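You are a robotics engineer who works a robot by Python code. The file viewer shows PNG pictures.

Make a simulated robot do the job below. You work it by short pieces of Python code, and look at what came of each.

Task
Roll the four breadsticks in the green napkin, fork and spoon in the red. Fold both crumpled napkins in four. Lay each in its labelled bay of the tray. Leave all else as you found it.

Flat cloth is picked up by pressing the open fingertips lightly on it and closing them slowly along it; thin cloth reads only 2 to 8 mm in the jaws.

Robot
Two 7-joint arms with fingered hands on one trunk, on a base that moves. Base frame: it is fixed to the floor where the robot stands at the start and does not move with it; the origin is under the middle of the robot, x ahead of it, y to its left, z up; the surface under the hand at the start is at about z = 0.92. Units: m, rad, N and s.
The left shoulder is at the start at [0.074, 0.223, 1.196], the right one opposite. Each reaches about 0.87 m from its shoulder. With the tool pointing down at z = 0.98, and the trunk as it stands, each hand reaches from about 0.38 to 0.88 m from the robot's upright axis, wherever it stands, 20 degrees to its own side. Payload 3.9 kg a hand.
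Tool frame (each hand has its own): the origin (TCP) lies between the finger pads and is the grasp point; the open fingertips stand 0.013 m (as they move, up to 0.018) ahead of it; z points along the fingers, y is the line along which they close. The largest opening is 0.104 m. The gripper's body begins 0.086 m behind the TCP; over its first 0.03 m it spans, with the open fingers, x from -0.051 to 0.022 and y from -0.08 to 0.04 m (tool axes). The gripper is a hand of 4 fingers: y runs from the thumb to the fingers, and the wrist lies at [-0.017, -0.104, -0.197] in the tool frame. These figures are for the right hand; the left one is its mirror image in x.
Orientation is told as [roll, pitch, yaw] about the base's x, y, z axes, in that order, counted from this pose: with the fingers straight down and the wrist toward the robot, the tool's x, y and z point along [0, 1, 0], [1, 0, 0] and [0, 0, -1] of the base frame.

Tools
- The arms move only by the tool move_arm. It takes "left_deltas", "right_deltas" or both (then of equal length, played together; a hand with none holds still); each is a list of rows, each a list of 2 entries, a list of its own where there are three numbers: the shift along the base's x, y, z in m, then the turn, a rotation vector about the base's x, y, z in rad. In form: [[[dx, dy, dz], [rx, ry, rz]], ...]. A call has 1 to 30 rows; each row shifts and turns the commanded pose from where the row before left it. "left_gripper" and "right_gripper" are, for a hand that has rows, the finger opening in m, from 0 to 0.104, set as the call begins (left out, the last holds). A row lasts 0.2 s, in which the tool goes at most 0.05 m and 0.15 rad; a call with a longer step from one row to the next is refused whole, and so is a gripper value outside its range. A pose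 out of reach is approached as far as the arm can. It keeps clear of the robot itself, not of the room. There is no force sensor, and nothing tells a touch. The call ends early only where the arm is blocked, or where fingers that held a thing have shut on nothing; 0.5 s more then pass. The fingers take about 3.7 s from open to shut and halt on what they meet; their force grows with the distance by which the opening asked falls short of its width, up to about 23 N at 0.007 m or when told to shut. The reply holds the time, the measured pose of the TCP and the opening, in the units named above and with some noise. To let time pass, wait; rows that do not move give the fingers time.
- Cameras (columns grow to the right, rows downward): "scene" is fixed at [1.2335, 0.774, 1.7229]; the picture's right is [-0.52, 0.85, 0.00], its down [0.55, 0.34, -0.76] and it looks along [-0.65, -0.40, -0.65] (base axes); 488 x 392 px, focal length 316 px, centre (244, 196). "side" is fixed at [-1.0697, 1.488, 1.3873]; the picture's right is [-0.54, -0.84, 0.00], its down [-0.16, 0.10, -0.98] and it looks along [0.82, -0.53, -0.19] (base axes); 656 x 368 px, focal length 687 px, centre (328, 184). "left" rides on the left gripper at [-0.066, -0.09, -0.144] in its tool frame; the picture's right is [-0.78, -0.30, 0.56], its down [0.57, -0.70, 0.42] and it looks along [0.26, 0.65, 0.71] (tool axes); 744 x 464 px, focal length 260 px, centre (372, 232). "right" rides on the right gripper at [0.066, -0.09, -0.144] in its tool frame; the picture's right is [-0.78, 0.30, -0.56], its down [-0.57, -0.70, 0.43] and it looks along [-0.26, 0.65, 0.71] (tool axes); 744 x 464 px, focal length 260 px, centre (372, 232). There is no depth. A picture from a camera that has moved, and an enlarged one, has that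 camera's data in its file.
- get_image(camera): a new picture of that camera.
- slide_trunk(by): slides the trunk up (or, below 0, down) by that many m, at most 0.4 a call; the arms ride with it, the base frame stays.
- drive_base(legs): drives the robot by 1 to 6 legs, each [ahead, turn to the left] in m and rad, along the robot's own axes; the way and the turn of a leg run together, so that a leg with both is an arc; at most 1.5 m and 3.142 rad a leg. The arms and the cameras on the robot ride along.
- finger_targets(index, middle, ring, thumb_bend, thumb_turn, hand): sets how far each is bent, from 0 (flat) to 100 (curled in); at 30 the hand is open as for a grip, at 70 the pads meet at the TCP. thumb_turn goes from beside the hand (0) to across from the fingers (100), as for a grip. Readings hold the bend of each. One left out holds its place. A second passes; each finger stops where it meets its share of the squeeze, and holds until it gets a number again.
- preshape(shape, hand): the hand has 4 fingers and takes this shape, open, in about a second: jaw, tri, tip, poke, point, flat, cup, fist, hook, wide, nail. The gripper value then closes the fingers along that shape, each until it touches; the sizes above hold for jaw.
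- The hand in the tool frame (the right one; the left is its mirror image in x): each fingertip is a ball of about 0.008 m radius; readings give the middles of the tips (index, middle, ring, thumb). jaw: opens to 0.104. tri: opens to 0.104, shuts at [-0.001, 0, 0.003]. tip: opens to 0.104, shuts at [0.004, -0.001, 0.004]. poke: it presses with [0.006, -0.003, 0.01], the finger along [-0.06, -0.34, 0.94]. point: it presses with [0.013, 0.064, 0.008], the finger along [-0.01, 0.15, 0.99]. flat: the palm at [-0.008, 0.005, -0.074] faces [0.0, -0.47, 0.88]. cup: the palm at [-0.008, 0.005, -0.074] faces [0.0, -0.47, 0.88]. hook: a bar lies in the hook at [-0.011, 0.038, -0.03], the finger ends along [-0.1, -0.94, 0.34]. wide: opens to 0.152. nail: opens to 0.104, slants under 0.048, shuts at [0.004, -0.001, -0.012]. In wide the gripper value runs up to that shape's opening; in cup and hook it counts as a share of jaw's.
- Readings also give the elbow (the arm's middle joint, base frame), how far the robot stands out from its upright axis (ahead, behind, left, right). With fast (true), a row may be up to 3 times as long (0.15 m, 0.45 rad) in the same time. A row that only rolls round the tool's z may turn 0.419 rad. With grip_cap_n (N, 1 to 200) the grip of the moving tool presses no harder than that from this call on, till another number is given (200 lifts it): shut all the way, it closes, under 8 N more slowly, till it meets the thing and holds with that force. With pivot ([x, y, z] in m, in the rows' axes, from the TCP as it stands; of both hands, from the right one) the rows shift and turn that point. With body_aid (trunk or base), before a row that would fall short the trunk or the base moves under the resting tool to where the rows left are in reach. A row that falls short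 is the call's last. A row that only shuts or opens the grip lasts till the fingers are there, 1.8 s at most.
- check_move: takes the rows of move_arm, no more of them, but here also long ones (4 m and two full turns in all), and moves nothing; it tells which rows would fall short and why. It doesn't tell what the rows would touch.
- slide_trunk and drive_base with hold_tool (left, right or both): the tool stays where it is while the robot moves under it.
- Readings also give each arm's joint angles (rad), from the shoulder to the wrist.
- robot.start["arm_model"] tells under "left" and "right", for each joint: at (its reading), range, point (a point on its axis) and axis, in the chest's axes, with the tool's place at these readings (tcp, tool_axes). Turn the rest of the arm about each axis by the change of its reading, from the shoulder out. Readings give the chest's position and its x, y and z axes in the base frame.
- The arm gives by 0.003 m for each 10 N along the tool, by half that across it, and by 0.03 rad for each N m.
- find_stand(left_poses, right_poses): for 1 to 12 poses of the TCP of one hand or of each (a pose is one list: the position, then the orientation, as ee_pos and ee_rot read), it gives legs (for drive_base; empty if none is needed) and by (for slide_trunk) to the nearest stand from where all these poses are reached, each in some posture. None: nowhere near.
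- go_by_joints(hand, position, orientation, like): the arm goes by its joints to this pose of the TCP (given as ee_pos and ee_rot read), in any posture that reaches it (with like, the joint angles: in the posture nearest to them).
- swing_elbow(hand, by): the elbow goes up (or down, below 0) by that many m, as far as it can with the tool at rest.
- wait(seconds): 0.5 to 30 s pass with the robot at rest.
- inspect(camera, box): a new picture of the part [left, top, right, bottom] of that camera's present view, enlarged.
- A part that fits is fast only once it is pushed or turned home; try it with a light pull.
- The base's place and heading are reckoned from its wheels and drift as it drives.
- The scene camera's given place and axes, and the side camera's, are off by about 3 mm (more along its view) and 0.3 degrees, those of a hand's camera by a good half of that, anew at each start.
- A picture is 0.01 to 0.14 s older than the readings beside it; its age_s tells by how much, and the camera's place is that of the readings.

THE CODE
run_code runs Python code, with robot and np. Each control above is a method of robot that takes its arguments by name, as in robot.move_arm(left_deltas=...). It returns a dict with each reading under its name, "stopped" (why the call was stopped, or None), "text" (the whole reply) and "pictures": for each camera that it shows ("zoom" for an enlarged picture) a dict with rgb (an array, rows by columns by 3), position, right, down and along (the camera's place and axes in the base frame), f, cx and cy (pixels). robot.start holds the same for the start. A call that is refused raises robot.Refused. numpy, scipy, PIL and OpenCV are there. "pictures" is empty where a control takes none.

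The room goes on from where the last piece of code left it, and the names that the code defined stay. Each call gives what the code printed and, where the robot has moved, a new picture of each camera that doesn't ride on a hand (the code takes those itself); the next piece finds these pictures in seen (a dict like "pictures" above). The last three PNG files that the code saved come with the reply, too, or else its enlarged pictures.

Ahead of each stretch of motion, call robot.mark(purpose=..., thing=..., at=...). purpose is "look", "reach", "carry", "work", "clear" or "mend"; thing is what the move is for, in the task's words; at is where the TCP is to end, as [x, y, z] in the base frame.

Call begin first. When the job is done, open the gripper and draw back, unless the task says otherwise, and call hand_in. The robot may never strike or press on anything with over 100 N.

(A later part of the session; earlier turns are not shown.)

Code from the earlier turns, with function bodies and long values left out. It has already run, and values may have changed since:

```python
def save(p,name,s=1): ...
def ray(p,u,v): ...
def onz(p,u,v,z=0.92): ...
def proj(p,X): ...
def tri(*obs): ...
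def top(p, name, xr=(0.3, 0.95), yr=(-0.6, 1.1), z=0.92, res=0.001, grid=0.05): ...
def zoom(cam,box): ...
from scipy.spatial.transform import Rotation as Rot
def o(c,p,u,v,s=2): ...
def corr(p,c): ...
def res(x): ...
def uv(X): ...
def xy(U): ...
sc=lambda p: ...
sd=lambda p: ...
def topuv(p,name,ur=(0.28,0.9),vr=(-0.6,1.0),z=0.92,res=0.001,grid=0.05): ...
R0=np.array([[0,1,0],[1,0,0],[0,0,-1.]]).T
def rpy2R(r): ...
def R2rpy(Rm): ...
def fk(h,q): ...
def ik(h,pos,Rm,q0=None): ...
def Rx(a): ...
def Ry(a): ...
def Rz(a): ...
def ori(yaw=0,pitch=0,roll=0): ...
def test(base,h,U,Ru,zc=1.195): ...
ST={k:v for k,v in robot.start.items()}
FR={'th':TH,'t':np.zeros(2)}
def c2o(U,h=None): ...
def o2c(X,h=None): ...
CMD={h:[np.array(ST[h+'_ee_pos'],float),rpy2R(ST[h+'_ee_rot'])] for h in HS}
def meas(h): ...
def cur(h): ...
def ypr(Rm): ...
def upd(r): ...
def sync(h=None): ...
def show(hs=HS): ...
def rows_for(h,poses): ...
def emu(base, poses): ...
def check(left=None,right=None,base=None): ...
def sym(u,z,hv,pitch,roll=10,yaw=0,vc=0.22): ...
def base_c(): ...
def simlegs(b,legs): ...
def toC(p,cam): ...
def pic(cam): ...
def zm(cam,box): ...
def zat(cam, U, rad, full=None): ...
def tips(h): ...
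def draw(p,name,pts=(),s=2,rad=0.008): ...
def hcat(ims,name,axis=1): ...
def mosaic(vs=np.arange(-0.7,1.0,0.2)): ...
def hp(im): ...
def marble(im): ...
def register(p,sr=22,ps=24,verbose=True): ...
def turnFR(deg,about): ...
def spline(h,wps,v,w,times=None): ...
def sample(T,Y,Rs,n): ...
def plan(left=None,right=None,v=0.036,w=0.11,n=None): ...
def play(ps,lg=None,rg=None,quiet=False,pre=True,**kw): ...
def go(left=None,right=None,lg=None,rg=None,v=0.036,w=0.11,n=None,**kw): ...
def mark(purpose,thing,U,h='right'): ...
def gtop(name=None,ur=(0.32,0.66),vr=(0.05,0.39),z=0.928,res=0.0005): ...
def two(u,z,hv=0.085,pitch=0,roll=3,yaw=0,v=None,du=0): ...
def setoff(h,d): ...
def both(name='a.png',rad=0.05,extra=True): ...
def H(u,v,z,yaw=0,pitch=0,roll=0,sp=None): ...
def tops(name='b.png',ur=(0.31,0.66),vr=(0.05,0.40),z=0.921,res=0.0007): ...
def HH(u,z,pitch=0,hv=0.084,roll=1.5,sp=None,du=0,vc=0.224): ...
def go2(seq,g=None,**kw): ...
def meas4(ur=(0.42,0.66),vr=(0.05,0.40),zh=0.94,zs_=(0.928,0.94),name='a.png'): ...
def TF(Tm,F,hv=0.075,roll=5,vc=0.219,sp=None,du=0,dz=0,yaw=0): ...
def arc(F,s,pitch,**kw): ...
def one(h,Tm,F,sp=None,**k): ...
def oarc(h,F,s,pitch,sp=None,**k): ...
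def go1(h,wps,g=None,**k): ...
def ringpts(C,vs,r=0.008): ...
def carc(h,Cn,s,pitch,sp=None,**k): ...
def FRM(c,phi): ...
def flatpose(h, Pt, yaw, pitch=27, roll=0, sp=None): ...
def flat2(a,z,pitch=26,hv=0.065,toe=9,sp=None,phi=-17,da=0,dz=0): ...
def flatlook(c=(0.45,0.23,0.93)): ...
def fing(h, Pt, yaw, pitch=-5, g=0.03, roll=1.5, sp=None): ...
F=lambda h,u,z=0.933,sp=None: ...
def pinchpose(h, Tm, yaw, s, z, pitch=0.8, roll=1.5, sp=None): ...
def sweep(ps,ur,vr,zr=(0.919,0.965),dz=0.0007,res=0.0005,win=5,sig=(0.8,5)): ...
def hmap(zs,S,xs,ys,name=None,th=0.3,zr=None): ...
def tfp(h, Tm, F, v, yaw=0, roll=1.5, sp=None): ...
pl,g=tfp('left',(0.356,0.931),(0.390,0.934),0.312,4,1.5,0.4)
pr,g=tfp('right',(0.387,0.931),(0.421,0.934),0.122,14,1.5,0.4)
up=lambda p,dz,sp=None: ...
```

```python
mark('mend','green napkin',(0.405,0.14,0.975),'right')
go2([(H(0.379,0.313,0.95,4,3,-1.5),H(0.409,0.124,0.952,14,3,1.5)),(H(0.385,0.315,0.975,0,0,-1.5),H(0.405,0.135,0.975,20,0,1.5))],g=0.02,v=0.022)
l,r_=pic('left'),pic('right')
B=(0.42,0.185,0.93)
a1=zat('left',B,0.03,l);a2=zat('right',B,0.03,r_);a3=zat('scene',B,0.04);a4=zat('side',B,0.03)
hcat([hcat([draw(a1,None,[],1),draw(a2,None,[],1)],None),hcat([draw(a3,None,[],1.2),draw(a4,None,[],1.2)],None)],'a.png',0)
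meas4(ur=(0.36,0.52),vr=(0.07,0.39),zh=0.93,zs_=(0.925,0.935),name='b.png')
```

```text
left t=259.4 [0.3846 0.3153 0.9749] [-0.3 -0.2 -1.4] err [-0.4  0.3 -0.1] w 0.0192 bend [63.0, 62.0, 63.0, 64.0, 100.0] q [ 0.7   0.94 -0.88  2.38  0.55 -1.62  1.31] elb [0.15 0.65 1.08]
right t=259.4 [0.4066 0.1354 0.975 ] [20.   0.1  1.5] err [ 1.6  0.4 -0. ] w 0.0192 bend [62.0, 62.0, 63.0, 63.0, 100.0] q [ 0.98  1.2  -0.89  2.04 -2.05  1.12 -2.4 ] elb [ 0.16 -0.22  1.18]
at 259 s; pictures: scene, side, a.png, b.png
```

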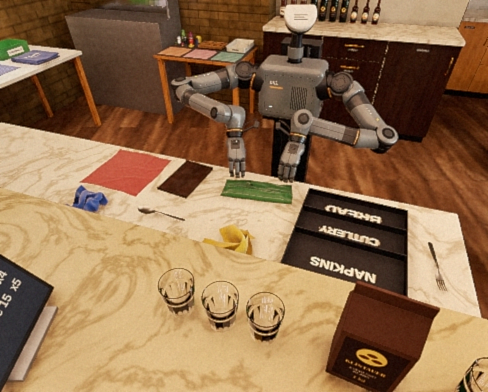

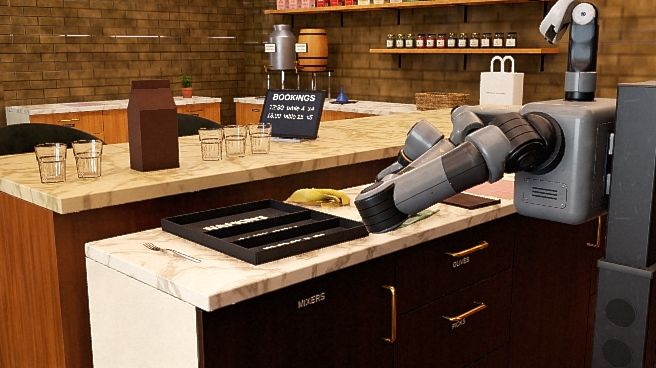

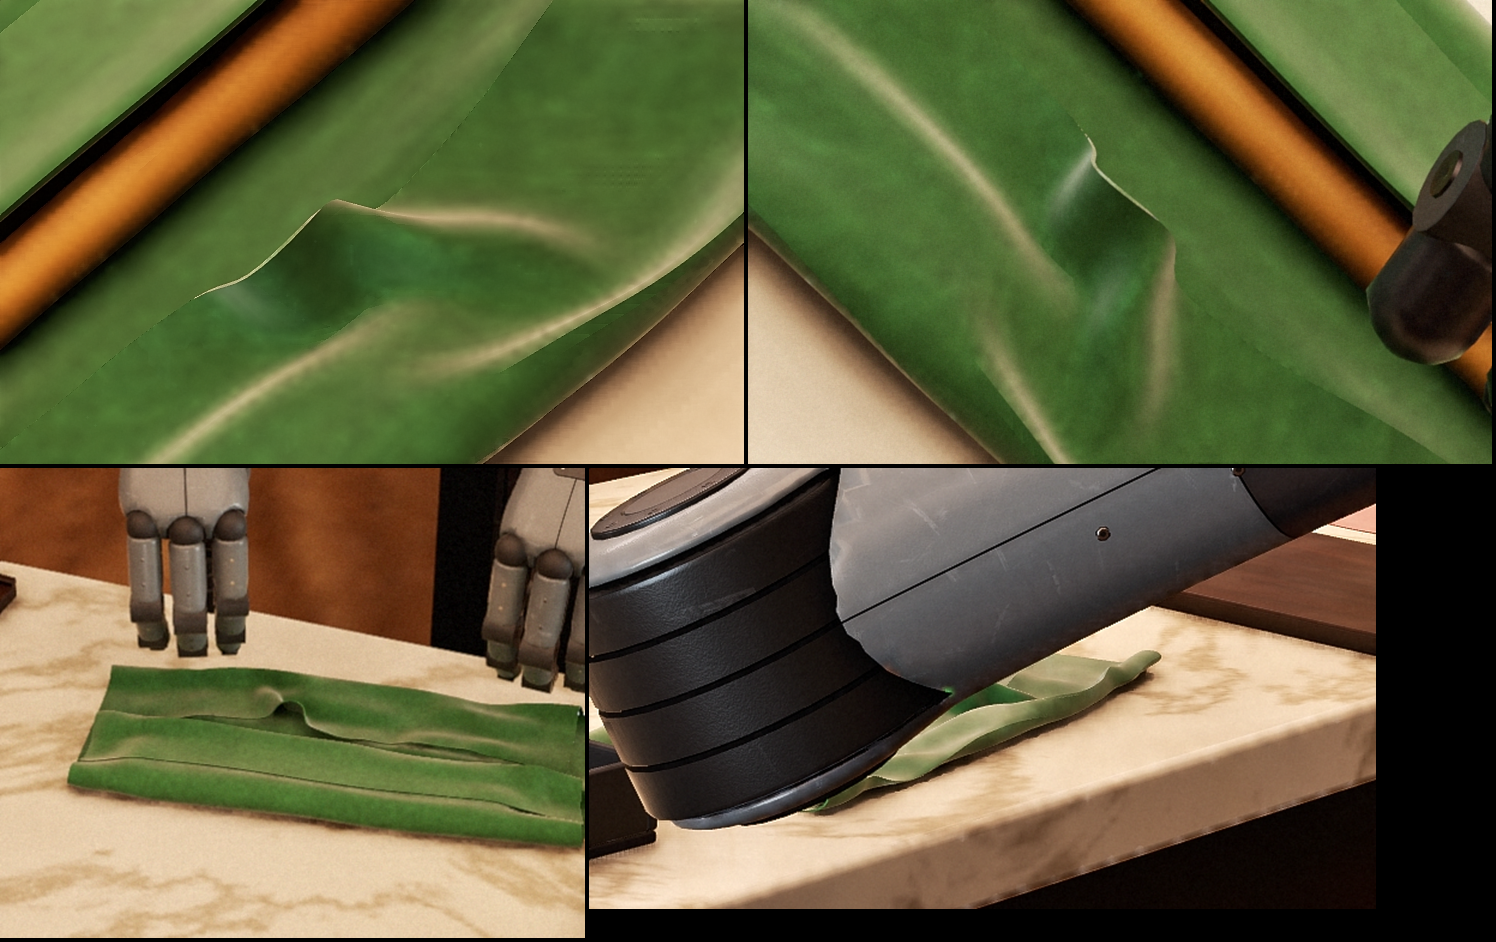

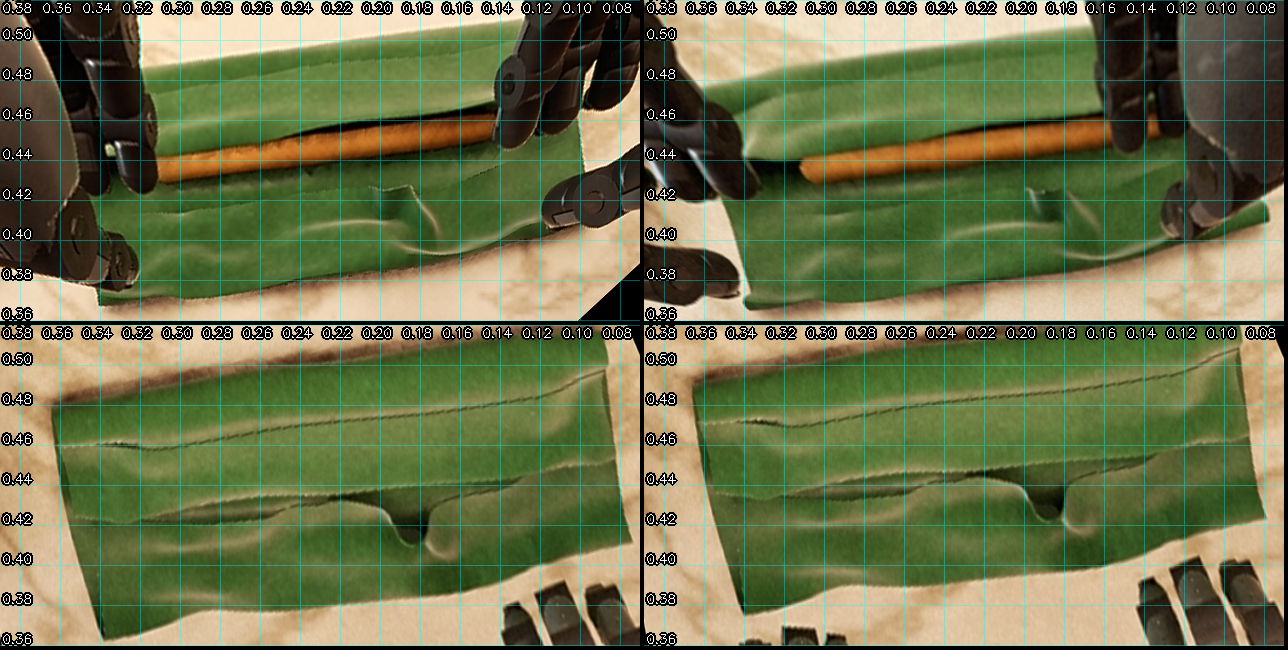

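```python
mark('mend','green napkin',(0.413,0.180,0.935),'right')
wp=[H(0.408,0.16,0.978,65,0,-4),H(0.413,0.180,0.962,108,1,-9),H(0.413,0.180,0.9355,108,1,-9,0.4)]
go([H(0.385,0.325,0.98,0,0,-1.5),H(0.385,0.335,0.985,0,0,-1.5),H(0.385,0.335,0.985,0,0,-1.5)],wp,rg=0.034,v=0.025,w=0.14)
print(np.round(tips('right'),4))
l,r_=pic('left'),pic('right')
a1=zat('left',B,0.04,l);a2=zat('right',B,0.04,r_);a3=zat('scene',B,0.04)
hcat([hcat([draw(a1,None,[],1),draw(a2,None,[],1)],None),hcat([draw(a3,None,[],1.2),draw(r_,None,[],1)],None)],'a.png',0)
```

```text
NOT MOVED: right hand would fall short: row 6, 7, 8, 9, 10, 11, 12, 13, 14 (row 6: joint 7 at its end (1 is at the shoulder); short by 0.004 m and 0.122 rad; another posture of the arm reaches the last pose; with body_aid the robot looks for a place from which the rows are in reach)
left fingertips at the last pose, as now bent (base frame): [[0.324, 0.412, 0.983], [0.32, 0.431, 0.983], [0.316, 0.45, 0.986], [0.286, 0.412, 0.984]]
right fingertips at the last pose, as now bent (base frame): [[0.351, 0.282, 0.933], [0.368, 0.292, 0.936], [0.384, 0.302, 0.943], [0.377, 0.255, 0.935]]
Traceback (most recent call last):
  File "code106", line 3, in <module>
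    go([H(0.385,0.325,0.98,0,0,-1.5),H(0.385,0.335,0.985,0,0,-1.5),H(0.385,0.335,0.985,0,0,-1.5)],wp,rg=0.034,v=0.025,w=0.14)
    ~~^^^^^^^^^^^^^^^^^^^^^^^^^^^^^^^^^^^^^^^^^^^^^^^^^^^^^^^^^^^^^^^^^^^^^^^^^^^^^^^^^^^^^^^^^^^^^^^^^^^^^^^^^^^^^^^^^^^^^^^
  File "code13", line 48, in go
    return play(plan(left,right,v,w,n),lg,rg,**kw)
  File "code13", line 34, in play
    print('NOT MOVED:',c['text']); raise RuntimeError('reach')
                                   ^^^^^^^^^^^^^^^^^^^^^^^^^^^
RuntimeError: reach
at 259 s; pictures: scene, side
```

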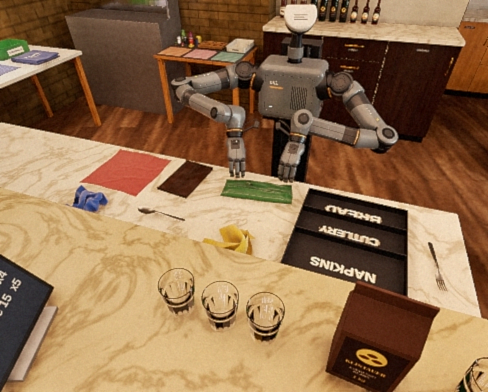

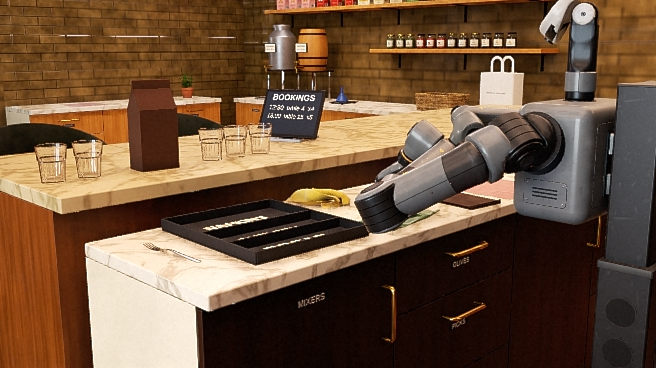

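```python
def chestT():
    b=base_c(); return b,Rz(b[2]),ST['chest position'][2]
def ikc(h,U,Ru,q0):
    b,Rb,zc=chestT(); return ik(h,Rb.T@(np.array(U)-[b[0],b[1],zc]),Rb.T@Ru,q0)
def fkc(h,q):
    b,Rb,zc=chestT(); p,Rq,pts=fk(h,q); o=np.array([b[0],b[1],zc]); return Rb@p+o,Rb@Rq,pts@Rb.T+o
q0=np.array(ST['right_joint angles'])
print(np.round(fkc('right',q0)[0],3),np.round(meas('right')[0],3))
for Us,Ue in [((0.42,0.02,1.02),(0.42,0.10,1.02)),((0.405,0.135,1.0),(0.413,0.16,1.0))]:
    qs=ikc('right',Us,ori(20,0,0),q0)[0]
    qe,e,er,_=ikc('right',Ue,ori(100,0,-8),[0.9,1.1,-0.7,1.7,1.0,-1.4,-0.8]); print(np.round(qs,2),np.round(qe,2),e,er)
    for t in np.linspace(0,1,9):
        p,Rq,pts=fkc('right',qs+(qe-qs)*t); print(np.round(p,3),'cam',np.round(p+Rq@[0.066,-0.09,-0.144],2),'wr',np.round(pts[6],2))
print(np.round(fkc('left',ST['left_joint angles'])[2],2))
```

```text
[0.41  0.139 0.978] [0.407 0.135 0.975]
[ 0.85  1.56 -0.77  2.   -1.7   0.95 -2.75] [ 0.72  0.96 -0.42  1.98  1.7  -1.48 -0.83] 6.810793868958924e-07 4.271538505794058e-06
[0.42 0.02 1.02] cam [0.31 0.05 1.16] wr [ 0.36 -0.02  1.17]
[0.413 0.146 1.115] cam [0.32 0.08 1.26] wr [0.36 0.02 1.21]
[0.43  0.188 1.248] cam [0.36 0.05 1.34] wr [0.37 0.03 1.26]
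[0.483 0.15  1.349] cam [ 0.41 -0.01  1.37] wr [0.39 0.02 1.29]
[0.555 0.073 1.365] cam [ 0.45 -0.07  1.33] wr [0.42 0.   1.3 ]
[0.609 0.014 1.291] cam [ 0.47 -0.09  1.25] wr [ 0.44 -0.01  1.28]
[0.607 0.009 1.17 ] cam [ 0.44 -0.07  1.18] wr [ 0.46 -0.01  1.24]
[0.538 0.051 1.065] cam [ 0.4  -0.03  1.15] wr [0.45 0.   1.2 ]
[0.42 0.1  1.02] cam [ 0.35 -0.    1.15] wr [0.43 0.03 1.17]
[ 1.01  1.22 -0.87  2.06 -2.02  1.18 -2.4 ] [ 0.77  0.86 -0.55  2.    1.58 -1.41 -0.73] 4.6429564747866296e-07 3.018402274654172e-06
[0.405 0.135 1.   ] cam [0.3  0.17 1.14] wr [0.34 0.09 1.15]
[0.346 0.253 1.078] cam [0.29 0.19 1.24] wr [0.33 0.13 1.19]
[0.333 0.304 1.211] cam [0.32 0.16 1.32] wr [0.32 0.14 1.24]
[0.387 0.282 1.33 ] cam [0.38 0.1  1.35] wr [0.35 0.13 1.28]
[0.484 0.217 1.369] cam [0.44 0.05 1.31] wr [0.38 0.1  1.29]
[0.571 0.154 1.308] cam [0.47 0.02 1.24] wr [0.42 0.08 1.28]
[0.594 0.128 1.183] cam [0.44 0.03 1.17] wr [0.44 0.07 1.24]
[0.534 0.14  1.062] cam [0.39 0.04 1.13] wr [0.44 0.08 1.19]
[0.413 0.16  1.   ] cam [0.34 0.06 1.13] wr [0.42 0.09 1.15]
[[-0.03  0.38  1.2 ]
 [-0.02  0.45  1.2 ]
 [ 0.02  0.52  1.16]
 [ 0.15  0.65  1.08]
 [ 0.2   0.55  1.09]
 [ 0.29  0.34  1.17]
 [ 0.32  0.34  1.13]]
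at 259 s; pictures: none, as the robot has not moved
```

```python
def R2rpy(Ro):
    return [float(x) for x in Rot.from_matrix(Ro@R0.T).as_euler('xyz')]
print(R2rpy(rpy2R(ST['right_ee_rot'])),ST['right_ee_rot'])
def gbj(h,U,Ru,like=None):
    kw={} if like is None else {'like':[float(x) for x in like]}
    r=upd(robot.go_by_joints(hand=h,position=[float(x) for x in c2o(U,h)],orientation=R2rpy(Rz(FR['th'])@Ru),**kw))
    CMD[h]=[c2o(U,h),Rz(FR['th'])@Ru]; show([h]); return r
mark('mend','green napkin',(0.413,0.180,0.935),'right')
go(None,[H(0.415,0.09,1.0,20,0,0),H(0.42,0.04,1.02,18,0,0)],rg=0.034,v=0.04)
r=gbj('right',(0.415,0.14,1.015),ori(104,0,-8),like=[0.8,0.9,-0.6,2.0,1.55,-1.4,-0.75])
print(r['text'][:200])
l,r_=pic('left'),pic('right')
hcat([draw(l,None,[],1),draw(r_,None,[],1)],'a.png')
x=register(r_)
hcat([top(q,None,(0.33,0.55),(0.05,0.33),0.93,0.0004,0.02) for q in (l,r_)],'b.png')
```

```text
[0.025999999999999968, -0.0009999999999998899, 0.5699999999999998] [0.026, -0.001, 0.57]
right t=260.5 [0.4211 0.0391 1.0198] [18.1 -0.1  0.1] err [ 1.1 -0.9 -0.2] w 0.0317 bend [57.0, 57.0, 57.0, 60.0, 100.0] q [ 0.91  1.48 -0.78  2.   -1.79  1.03 -2.64] elb [ 0.1  -0.26  1.22]
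right t=265.0 [0.4154 0.14   1.0151] [104.2   0.1  -7.9] err [ 0.4 -0.   0.1] w 0.0317 bend [57.0, 57.0, 57.0, 59.0, 100.0] q [ 0.82  0.89 -0.52  1.95  1.69 -1.47 -0.83] elb [ 0.18 -0.18  1.1 ]
t: 265.0
left_ee_pos: [0.309, 0.3965, 0.9768]
left_ee_rot: [-0.024, 0.002, 0.218]
left_grip_width: 0.0194
left_shape: jaw
left_bend: [63.0, 62.0, 63.0, 63.0, 100.0]
left_fingertips: [[-0.0085, 0.0177,
n 28 span [0.36 0.03] [0.72 0.92] median shift mm [ 2.  -2.1] cam mm [ 3.4 -0.3 -1.2] rot deg [-0.09 -0.01  0.04] rms 0.8
at 265 s; pictures: scene, side, a.png, b.png
```

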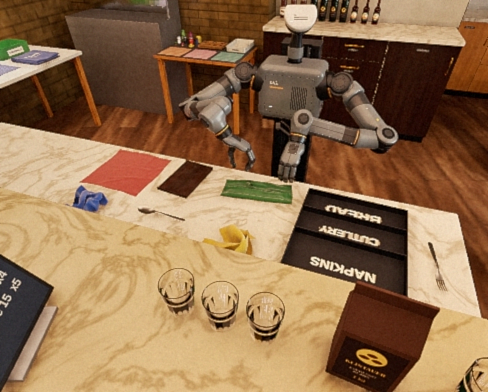

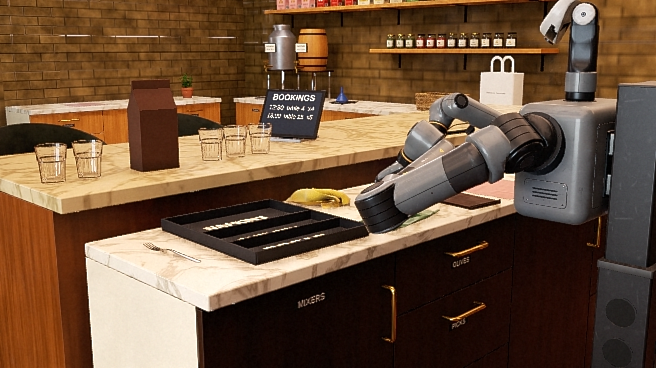

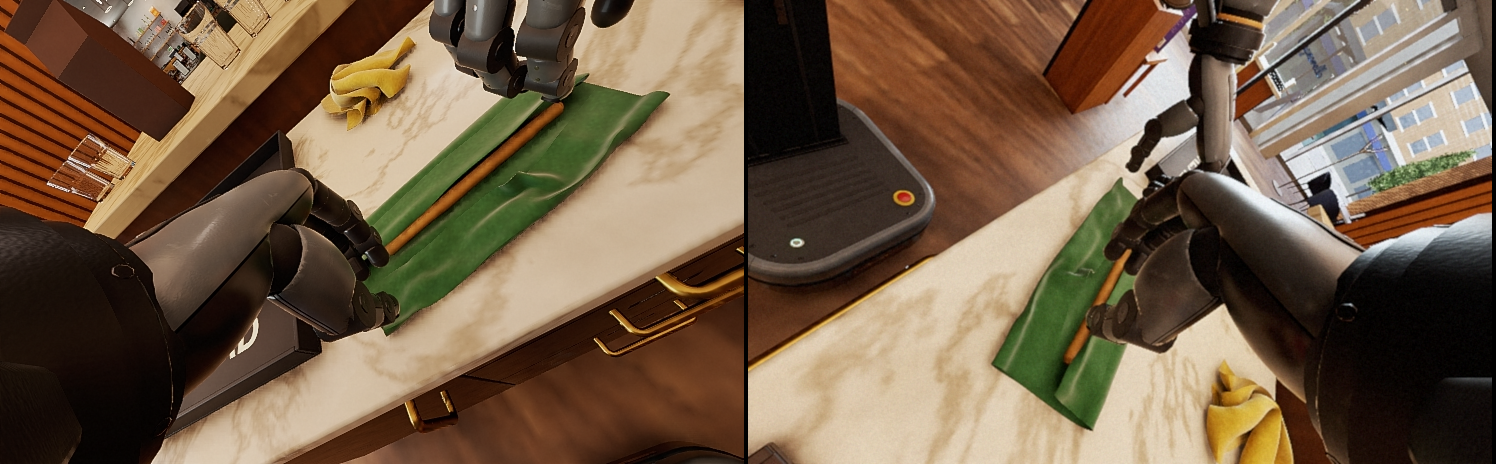

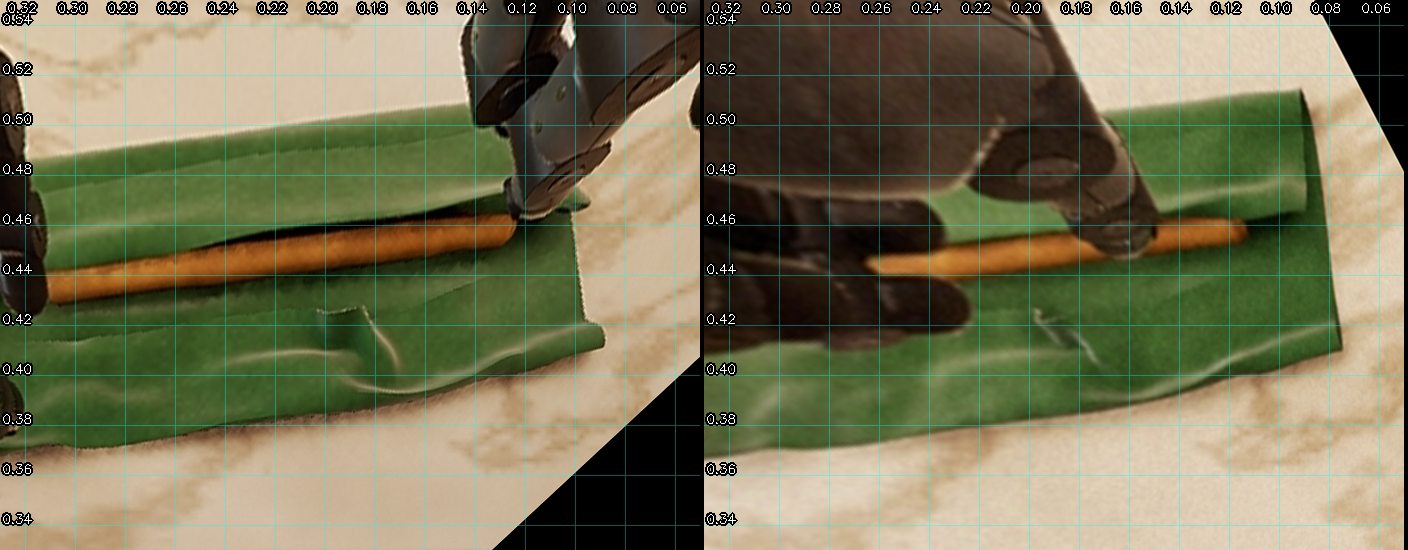

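```python
setoff('right',(0.003,0,-0.001))
go([H(0.385,0.33,0.985,0,0,-1.5),H(0.385,0.33,0.985,0,0,-1.5)],[H(0.4135,0.180,0.965,106,1,-9),H(0.4135,0.181,0.9365,106,1,-9,0.4)],v=0.025)
print(np.round(tips('right'),4))
l,r_=pic('left'),pic('right')
a1=zat('left',B,0.04,l);a2=zat('right',B,0.035,r_);a3=zat('scene',B,0.04)
hcat([hcat([draw(a1,None,[],1),draw(a2,None,[],1)],None),hcat([draw(a3,None,[],1.2),draw(r_,None,[],1)],None)],'a.png',0)
```

```text
left t=266.3 [0.385  0.3304 0.9848] [-0.2 -0.1 -1.5] err [-0.   0.4 -0.2] w 0.0194 bend [63.0, 62.0, 63.0, 63.0, 100.0] q [ 0.68  0.98 -0.82  2.4   0.59 -1.61  1.29] elb [0.14 0.66 1.08]
right t=266.3 [0.413  0.1808 0.9364] [105.8   1.1  -8.9] err [-0.5 -0.2 -0.1] w 0.0317 bend [57.0, 57.0, 57.0, 59.0, 100.0] q [ 0.74  0.78 -0.65  1.92  1.54 -1.34 -0.89] elb [ 0.18 -0.16  1.07]
[[0.3976 0.203  0.9311]
 [0.4168 0.2074 0.9352]
 [0.4362 0.2137 0.9421]
 [0.4201 0.156  0.9333]]
at 266 s; pictures: scene, side, a.png
```

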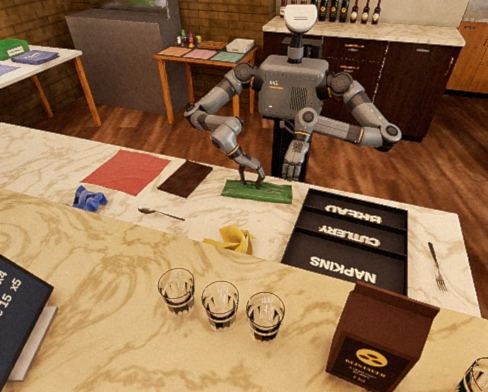

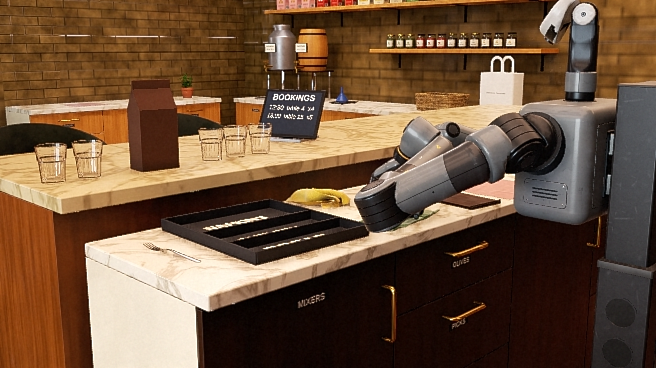

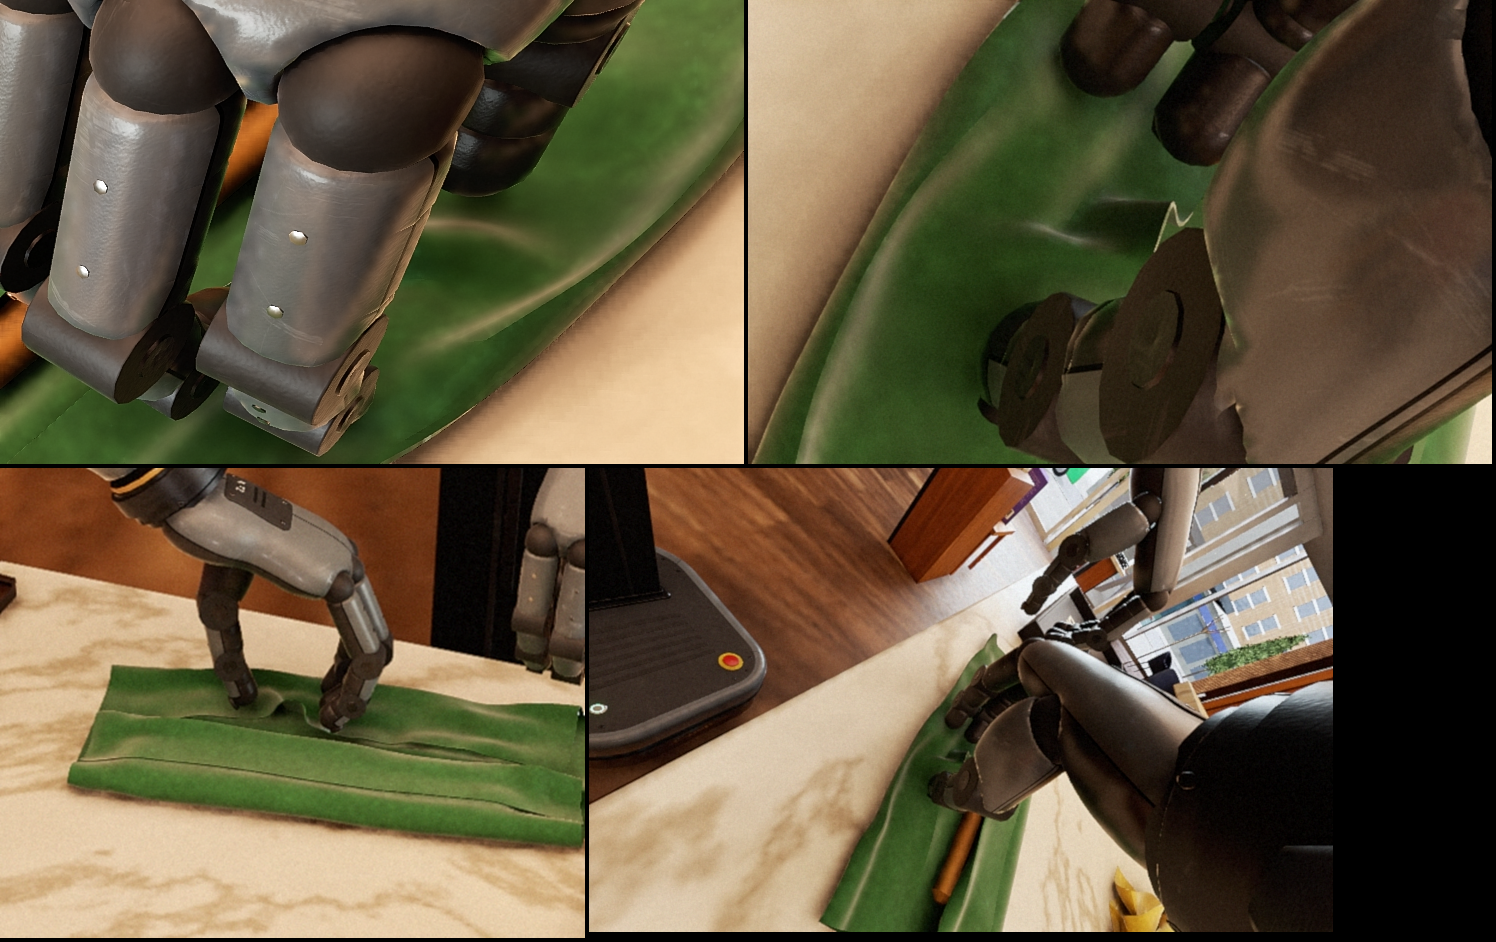

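```python
go1('right',[H(0.413,0.1815,0.9343,109,1,-4.5)],n=2)
go1('right',[H(0.4135,0.1815,0.9340,109,1,-4.5)],g=0.0,n=6,grip_cap_n=20)
l,r_=pic('left'),pic('right')
i1=hcat([draw(zat('right',B,0.035,r_),None,[],1),draw(zat('scene',B,0.04),None,[],1.18)],None)
mark('work','green napkin',(0.405,0.181,0.962),'right')
go1('right',[H(0.406,0.181,0.962,105,1,-4.5)],v=0.012)
l,r_=pic('left'),pic('right')
i2=hcat([draw(zat('right',(0.41,0.18,0.95),0.05,r_),None,[],1),draw(zat('scene',(0.41,0.2,0.95),0.07),None,[],1.18)],None)
hcat([i1,i2],'a.png',0)
```

```text
right t=267.0 [0.4133 0.182  0.934 ] [109.2   1.   -4.7] err [ 0.3  0.5 -0.3] w 0.0317 bend [57.0, 57.0, 57.0, 59.0, 100.0] q [ 0.79  0.75 -0.67  1.83  1.61 -1.41 -0.93] elb [ 0.19 -0.14  1.07]
right t=270.2 [0.4138 0.1821 0.9341] [109.    1.   -4.7] err [0.3 0.6 0.1] w 0.0 bend [71.0, 71.0, 72.0, 70.0, 100.0] q [ 0.8   0.75 -0.67  1.83  1.61 -1.42 -0.93] elb [ 0.19 -0.14  1.07]
right t=271.7 [0.4064 0.1814 0.9618] [105.    1.   -4.8] err [ 0.4  0.4 -0.2] w 0.0 bend [71.0, 71.0, 72.0, 70.0, 100.0] q [ 0.79  0.78 -0.64  1.92  1.6  -1.41 -0.81] elb [ 0.19 -0.15  1.08]
at 272 s; pictures: scene, side, a.png
```

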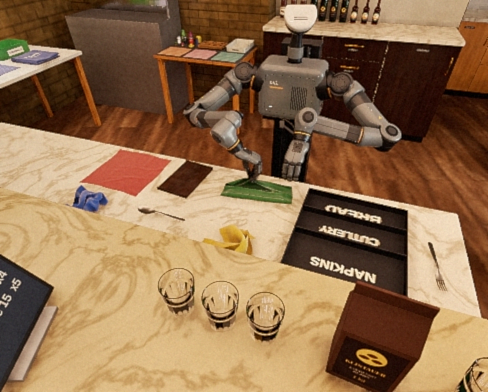

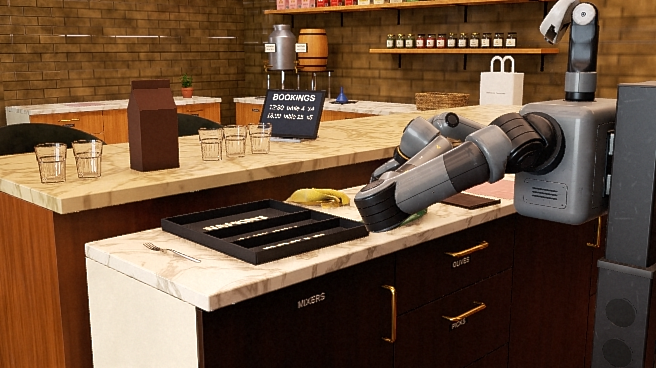

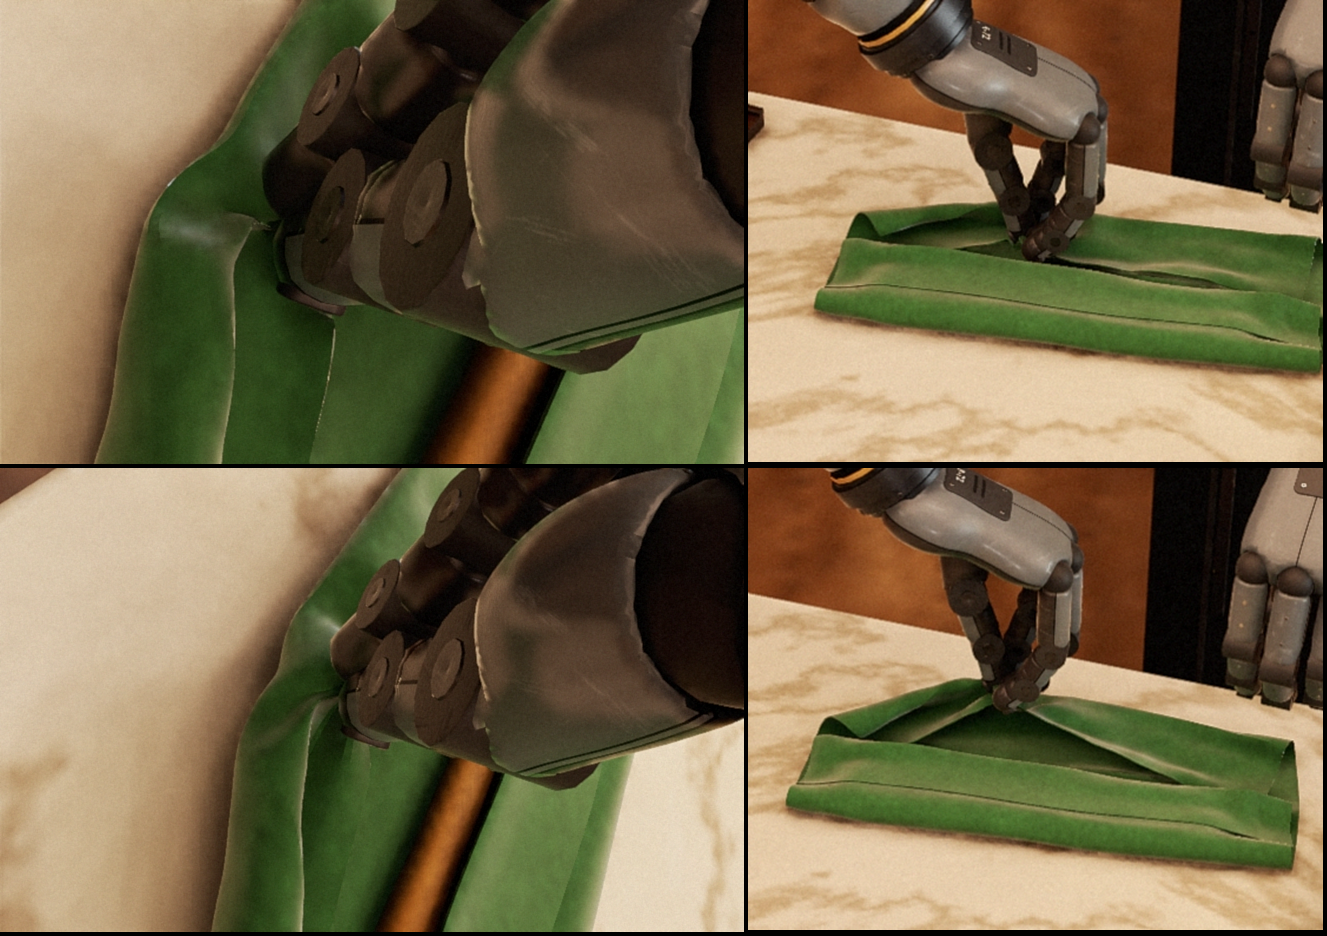

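```python
mark('work','green napkin',(0.392,0.178,0.997),'right')
go1('right',[H(0.392,0.178,0.997,95,1,-6)],v=0.014)
l,r_=pic('left'),pic('right')
hcat([hcat([draw(l,None,[],1),draw(r_,None,[],1)],None),hcat([draw(zat('scene',(0.41,0.22,0.96),0.10),None,[],1.5),draw(zat('left',(0.39,0.28,0.95),0.06,l),None,[],1)],None)],'a.png',0)
```

```text
right t=273.3 [0.3918 0.1782 0.9971] [94.8  1.2 -5.9] err [-0.2  0.2  0.1] w 0.0 bend [71.0, 71.0, 72.0, 70.0, 100.0] q [ 0.76  0.86 -0.58  2.09  1.54 -1.36 -0.56] elb [ 0.17 -0.17  1.08]
at 273 s; pictures: scene, side, a.png
```

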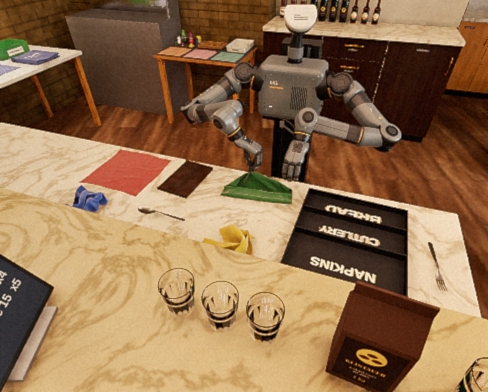

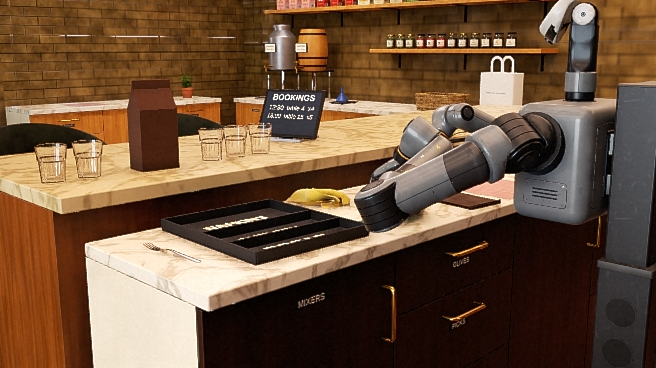

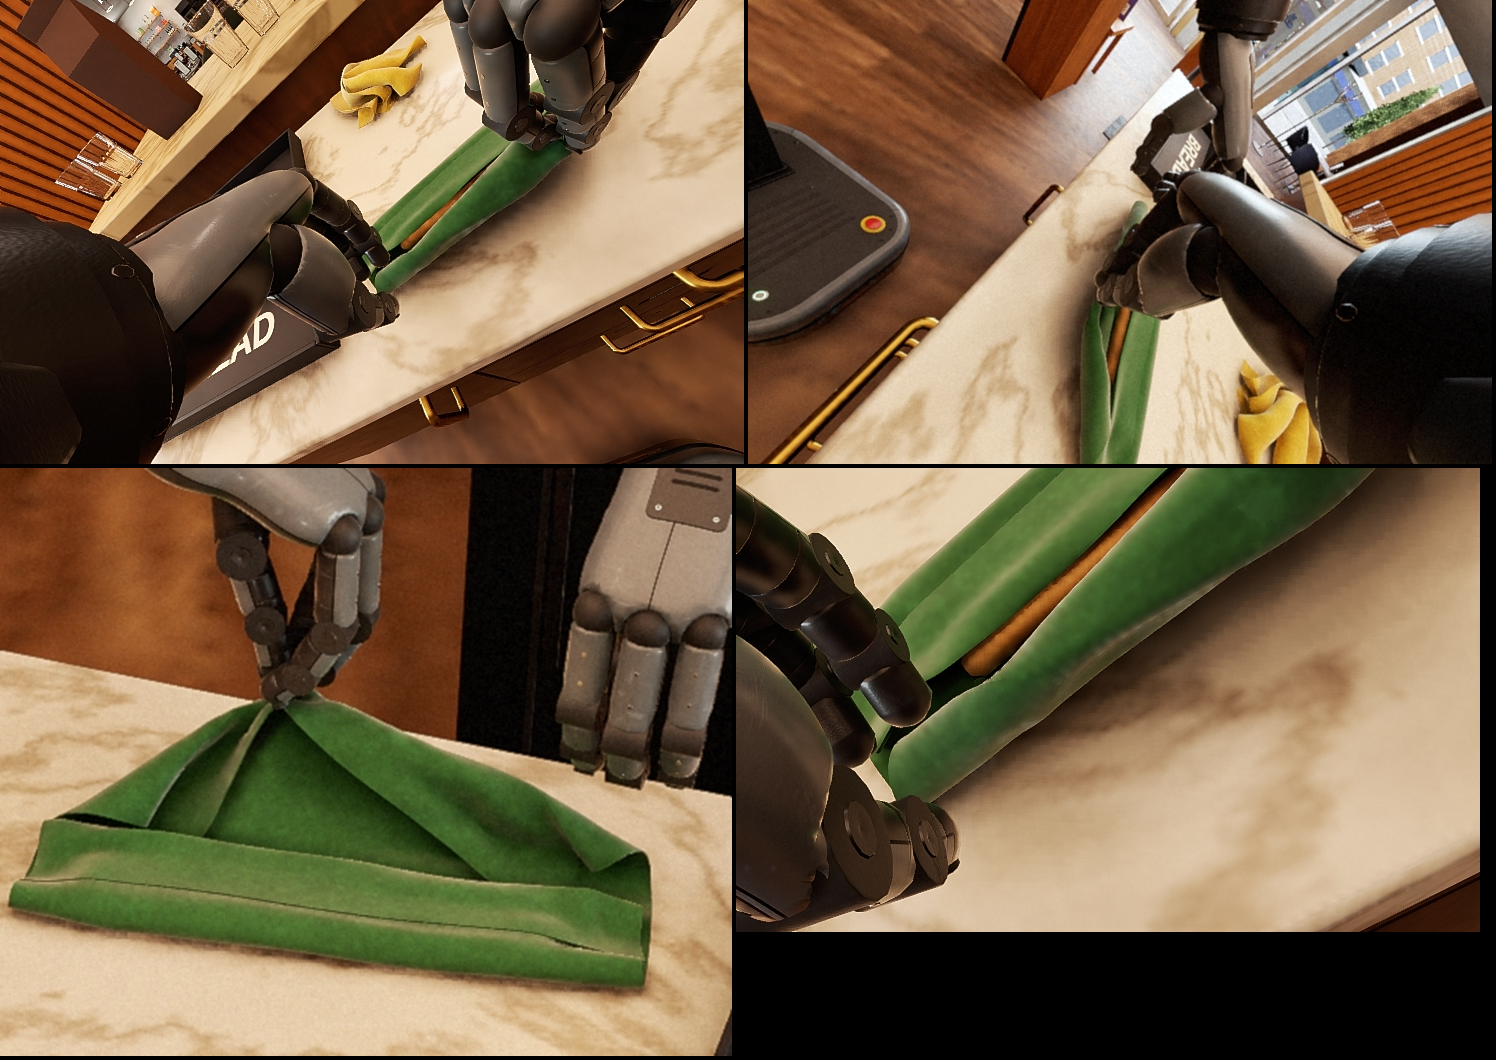

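```python
meas4(ur=(0.34,0.52),vr=(0.06,0.38),zh=0.962,zs_=(0.95,0.965),name='a.png')
print(l['position'],r_['position'])
hcat([draw(zat('right',(0.415,0.12,0.955),0.04,r_),None,[],1),draw(zat('scene',(0.41,0.13,0.96),0.04),None,[],1.2)],'b.png')
```

```text
[0.2962 0.2684 1.1296] [0.3201 0.0796 1.133 ]
at 273 s; pictures: a.png, b.png
```

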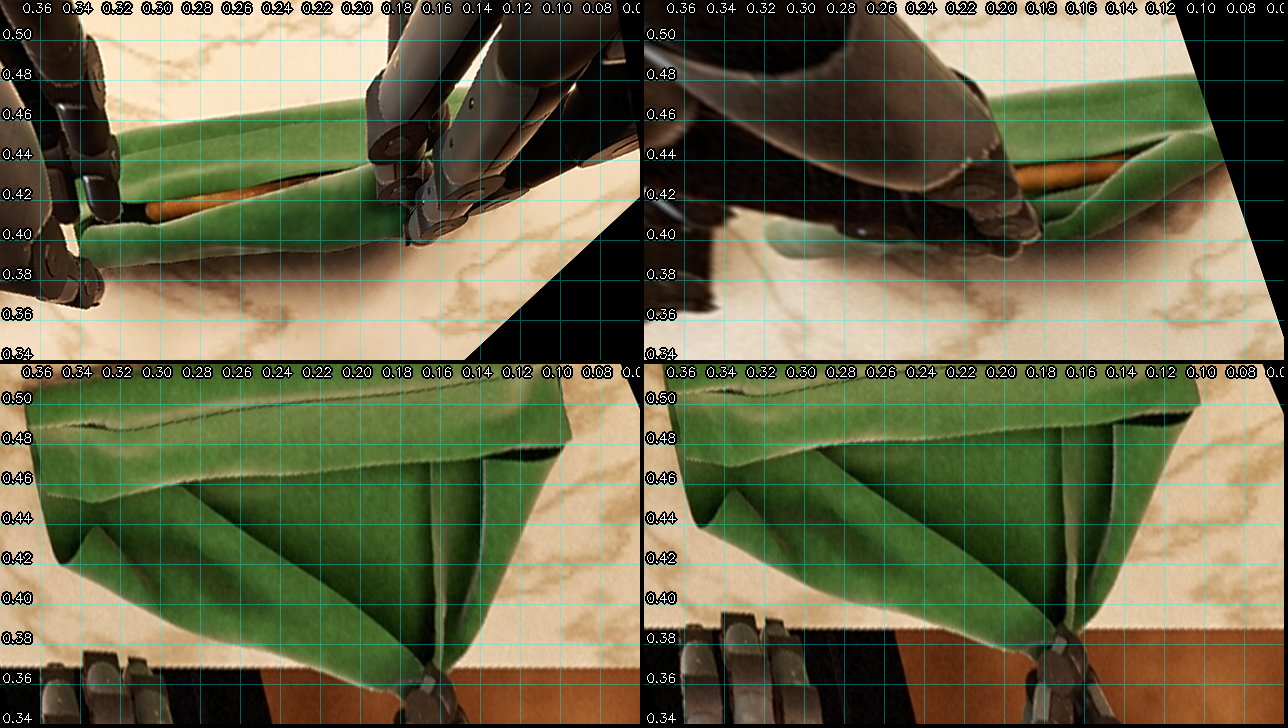

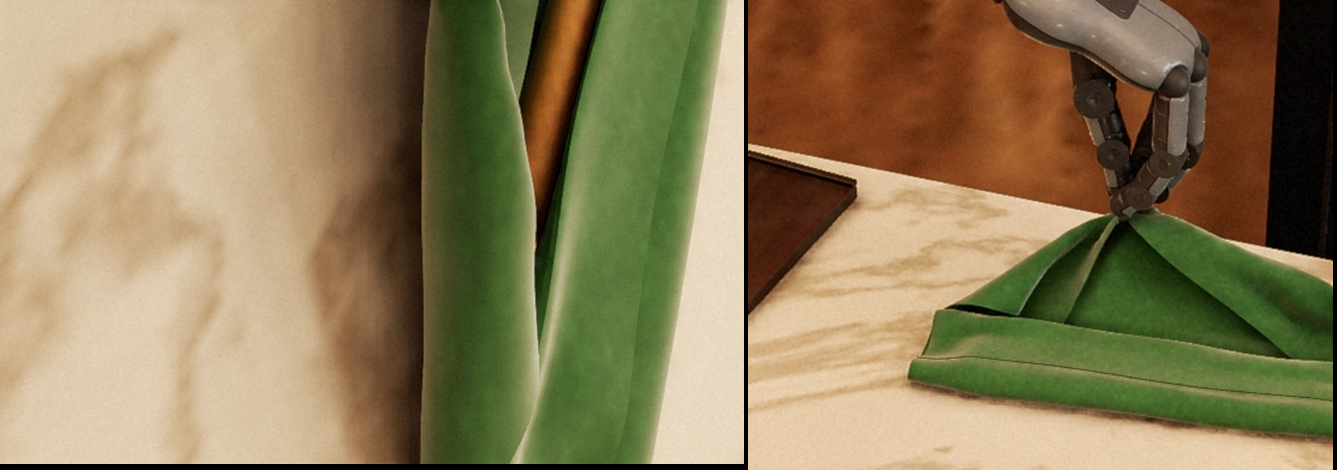

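```python
mark('reach','green napkin',(0.405,0.288,0.955),'left')
go1('left',[H(0.402,0.297,0.985,0,0,-9),H(0.404,0.288,0.972,0,0,-10),H(0.405,0.288,0.9555,0,0,-10,0.5)],g=0.028,v=0.02)
l,r_=pic('left'),pic('right')
i1=hcat([draw(zat('left',(0.405,0.28,0.955),0.035,l),None,[],1),draw(zat('scene',(0.41,0.27,0.96),0.05),None,[],1.18)],None)
go1('left',[cur('left')],g=0.0,n=5,grip_cap_n=20)
l,r_=pic('left'),pic('right')
i2=hcat([draw(zat('left',(0.405,0.28,0.955),0.035,l),None,[],1),draw(zat('scene',(0.41,0.27,0.96),0.05),None,[],1.18)],None)
hcat([i1,i2],'a.png',0)
```

```text
left t=274.4 [0.4052 0.2879 0.955 ] [-0.3 -0.1 -9.9] err [ 0.2 -0.1 -0.5] w 0.0256 bend [60.0, 59.0, 60.0, 60.0, 100.0] q [ 0.64  0.87 -0.87  2.29  0.51 -1.46  1.34] elb [0.14 0.64 1.06]
left t=276.9 [0.4052 0.2877 0.9553] [-0.3 -0.  -9.9] err [ 0.2 -0.3 -0.2] w 0.0 bend [68.0, 71.0, 72.0, 70.0, 100.0] q [ 0.64  0.87 -0.87  2.29  0.51 -1.46  1.34] elb [0.14 0.64 1.06]
at 277 s; pictures: scene, side, a.png
```

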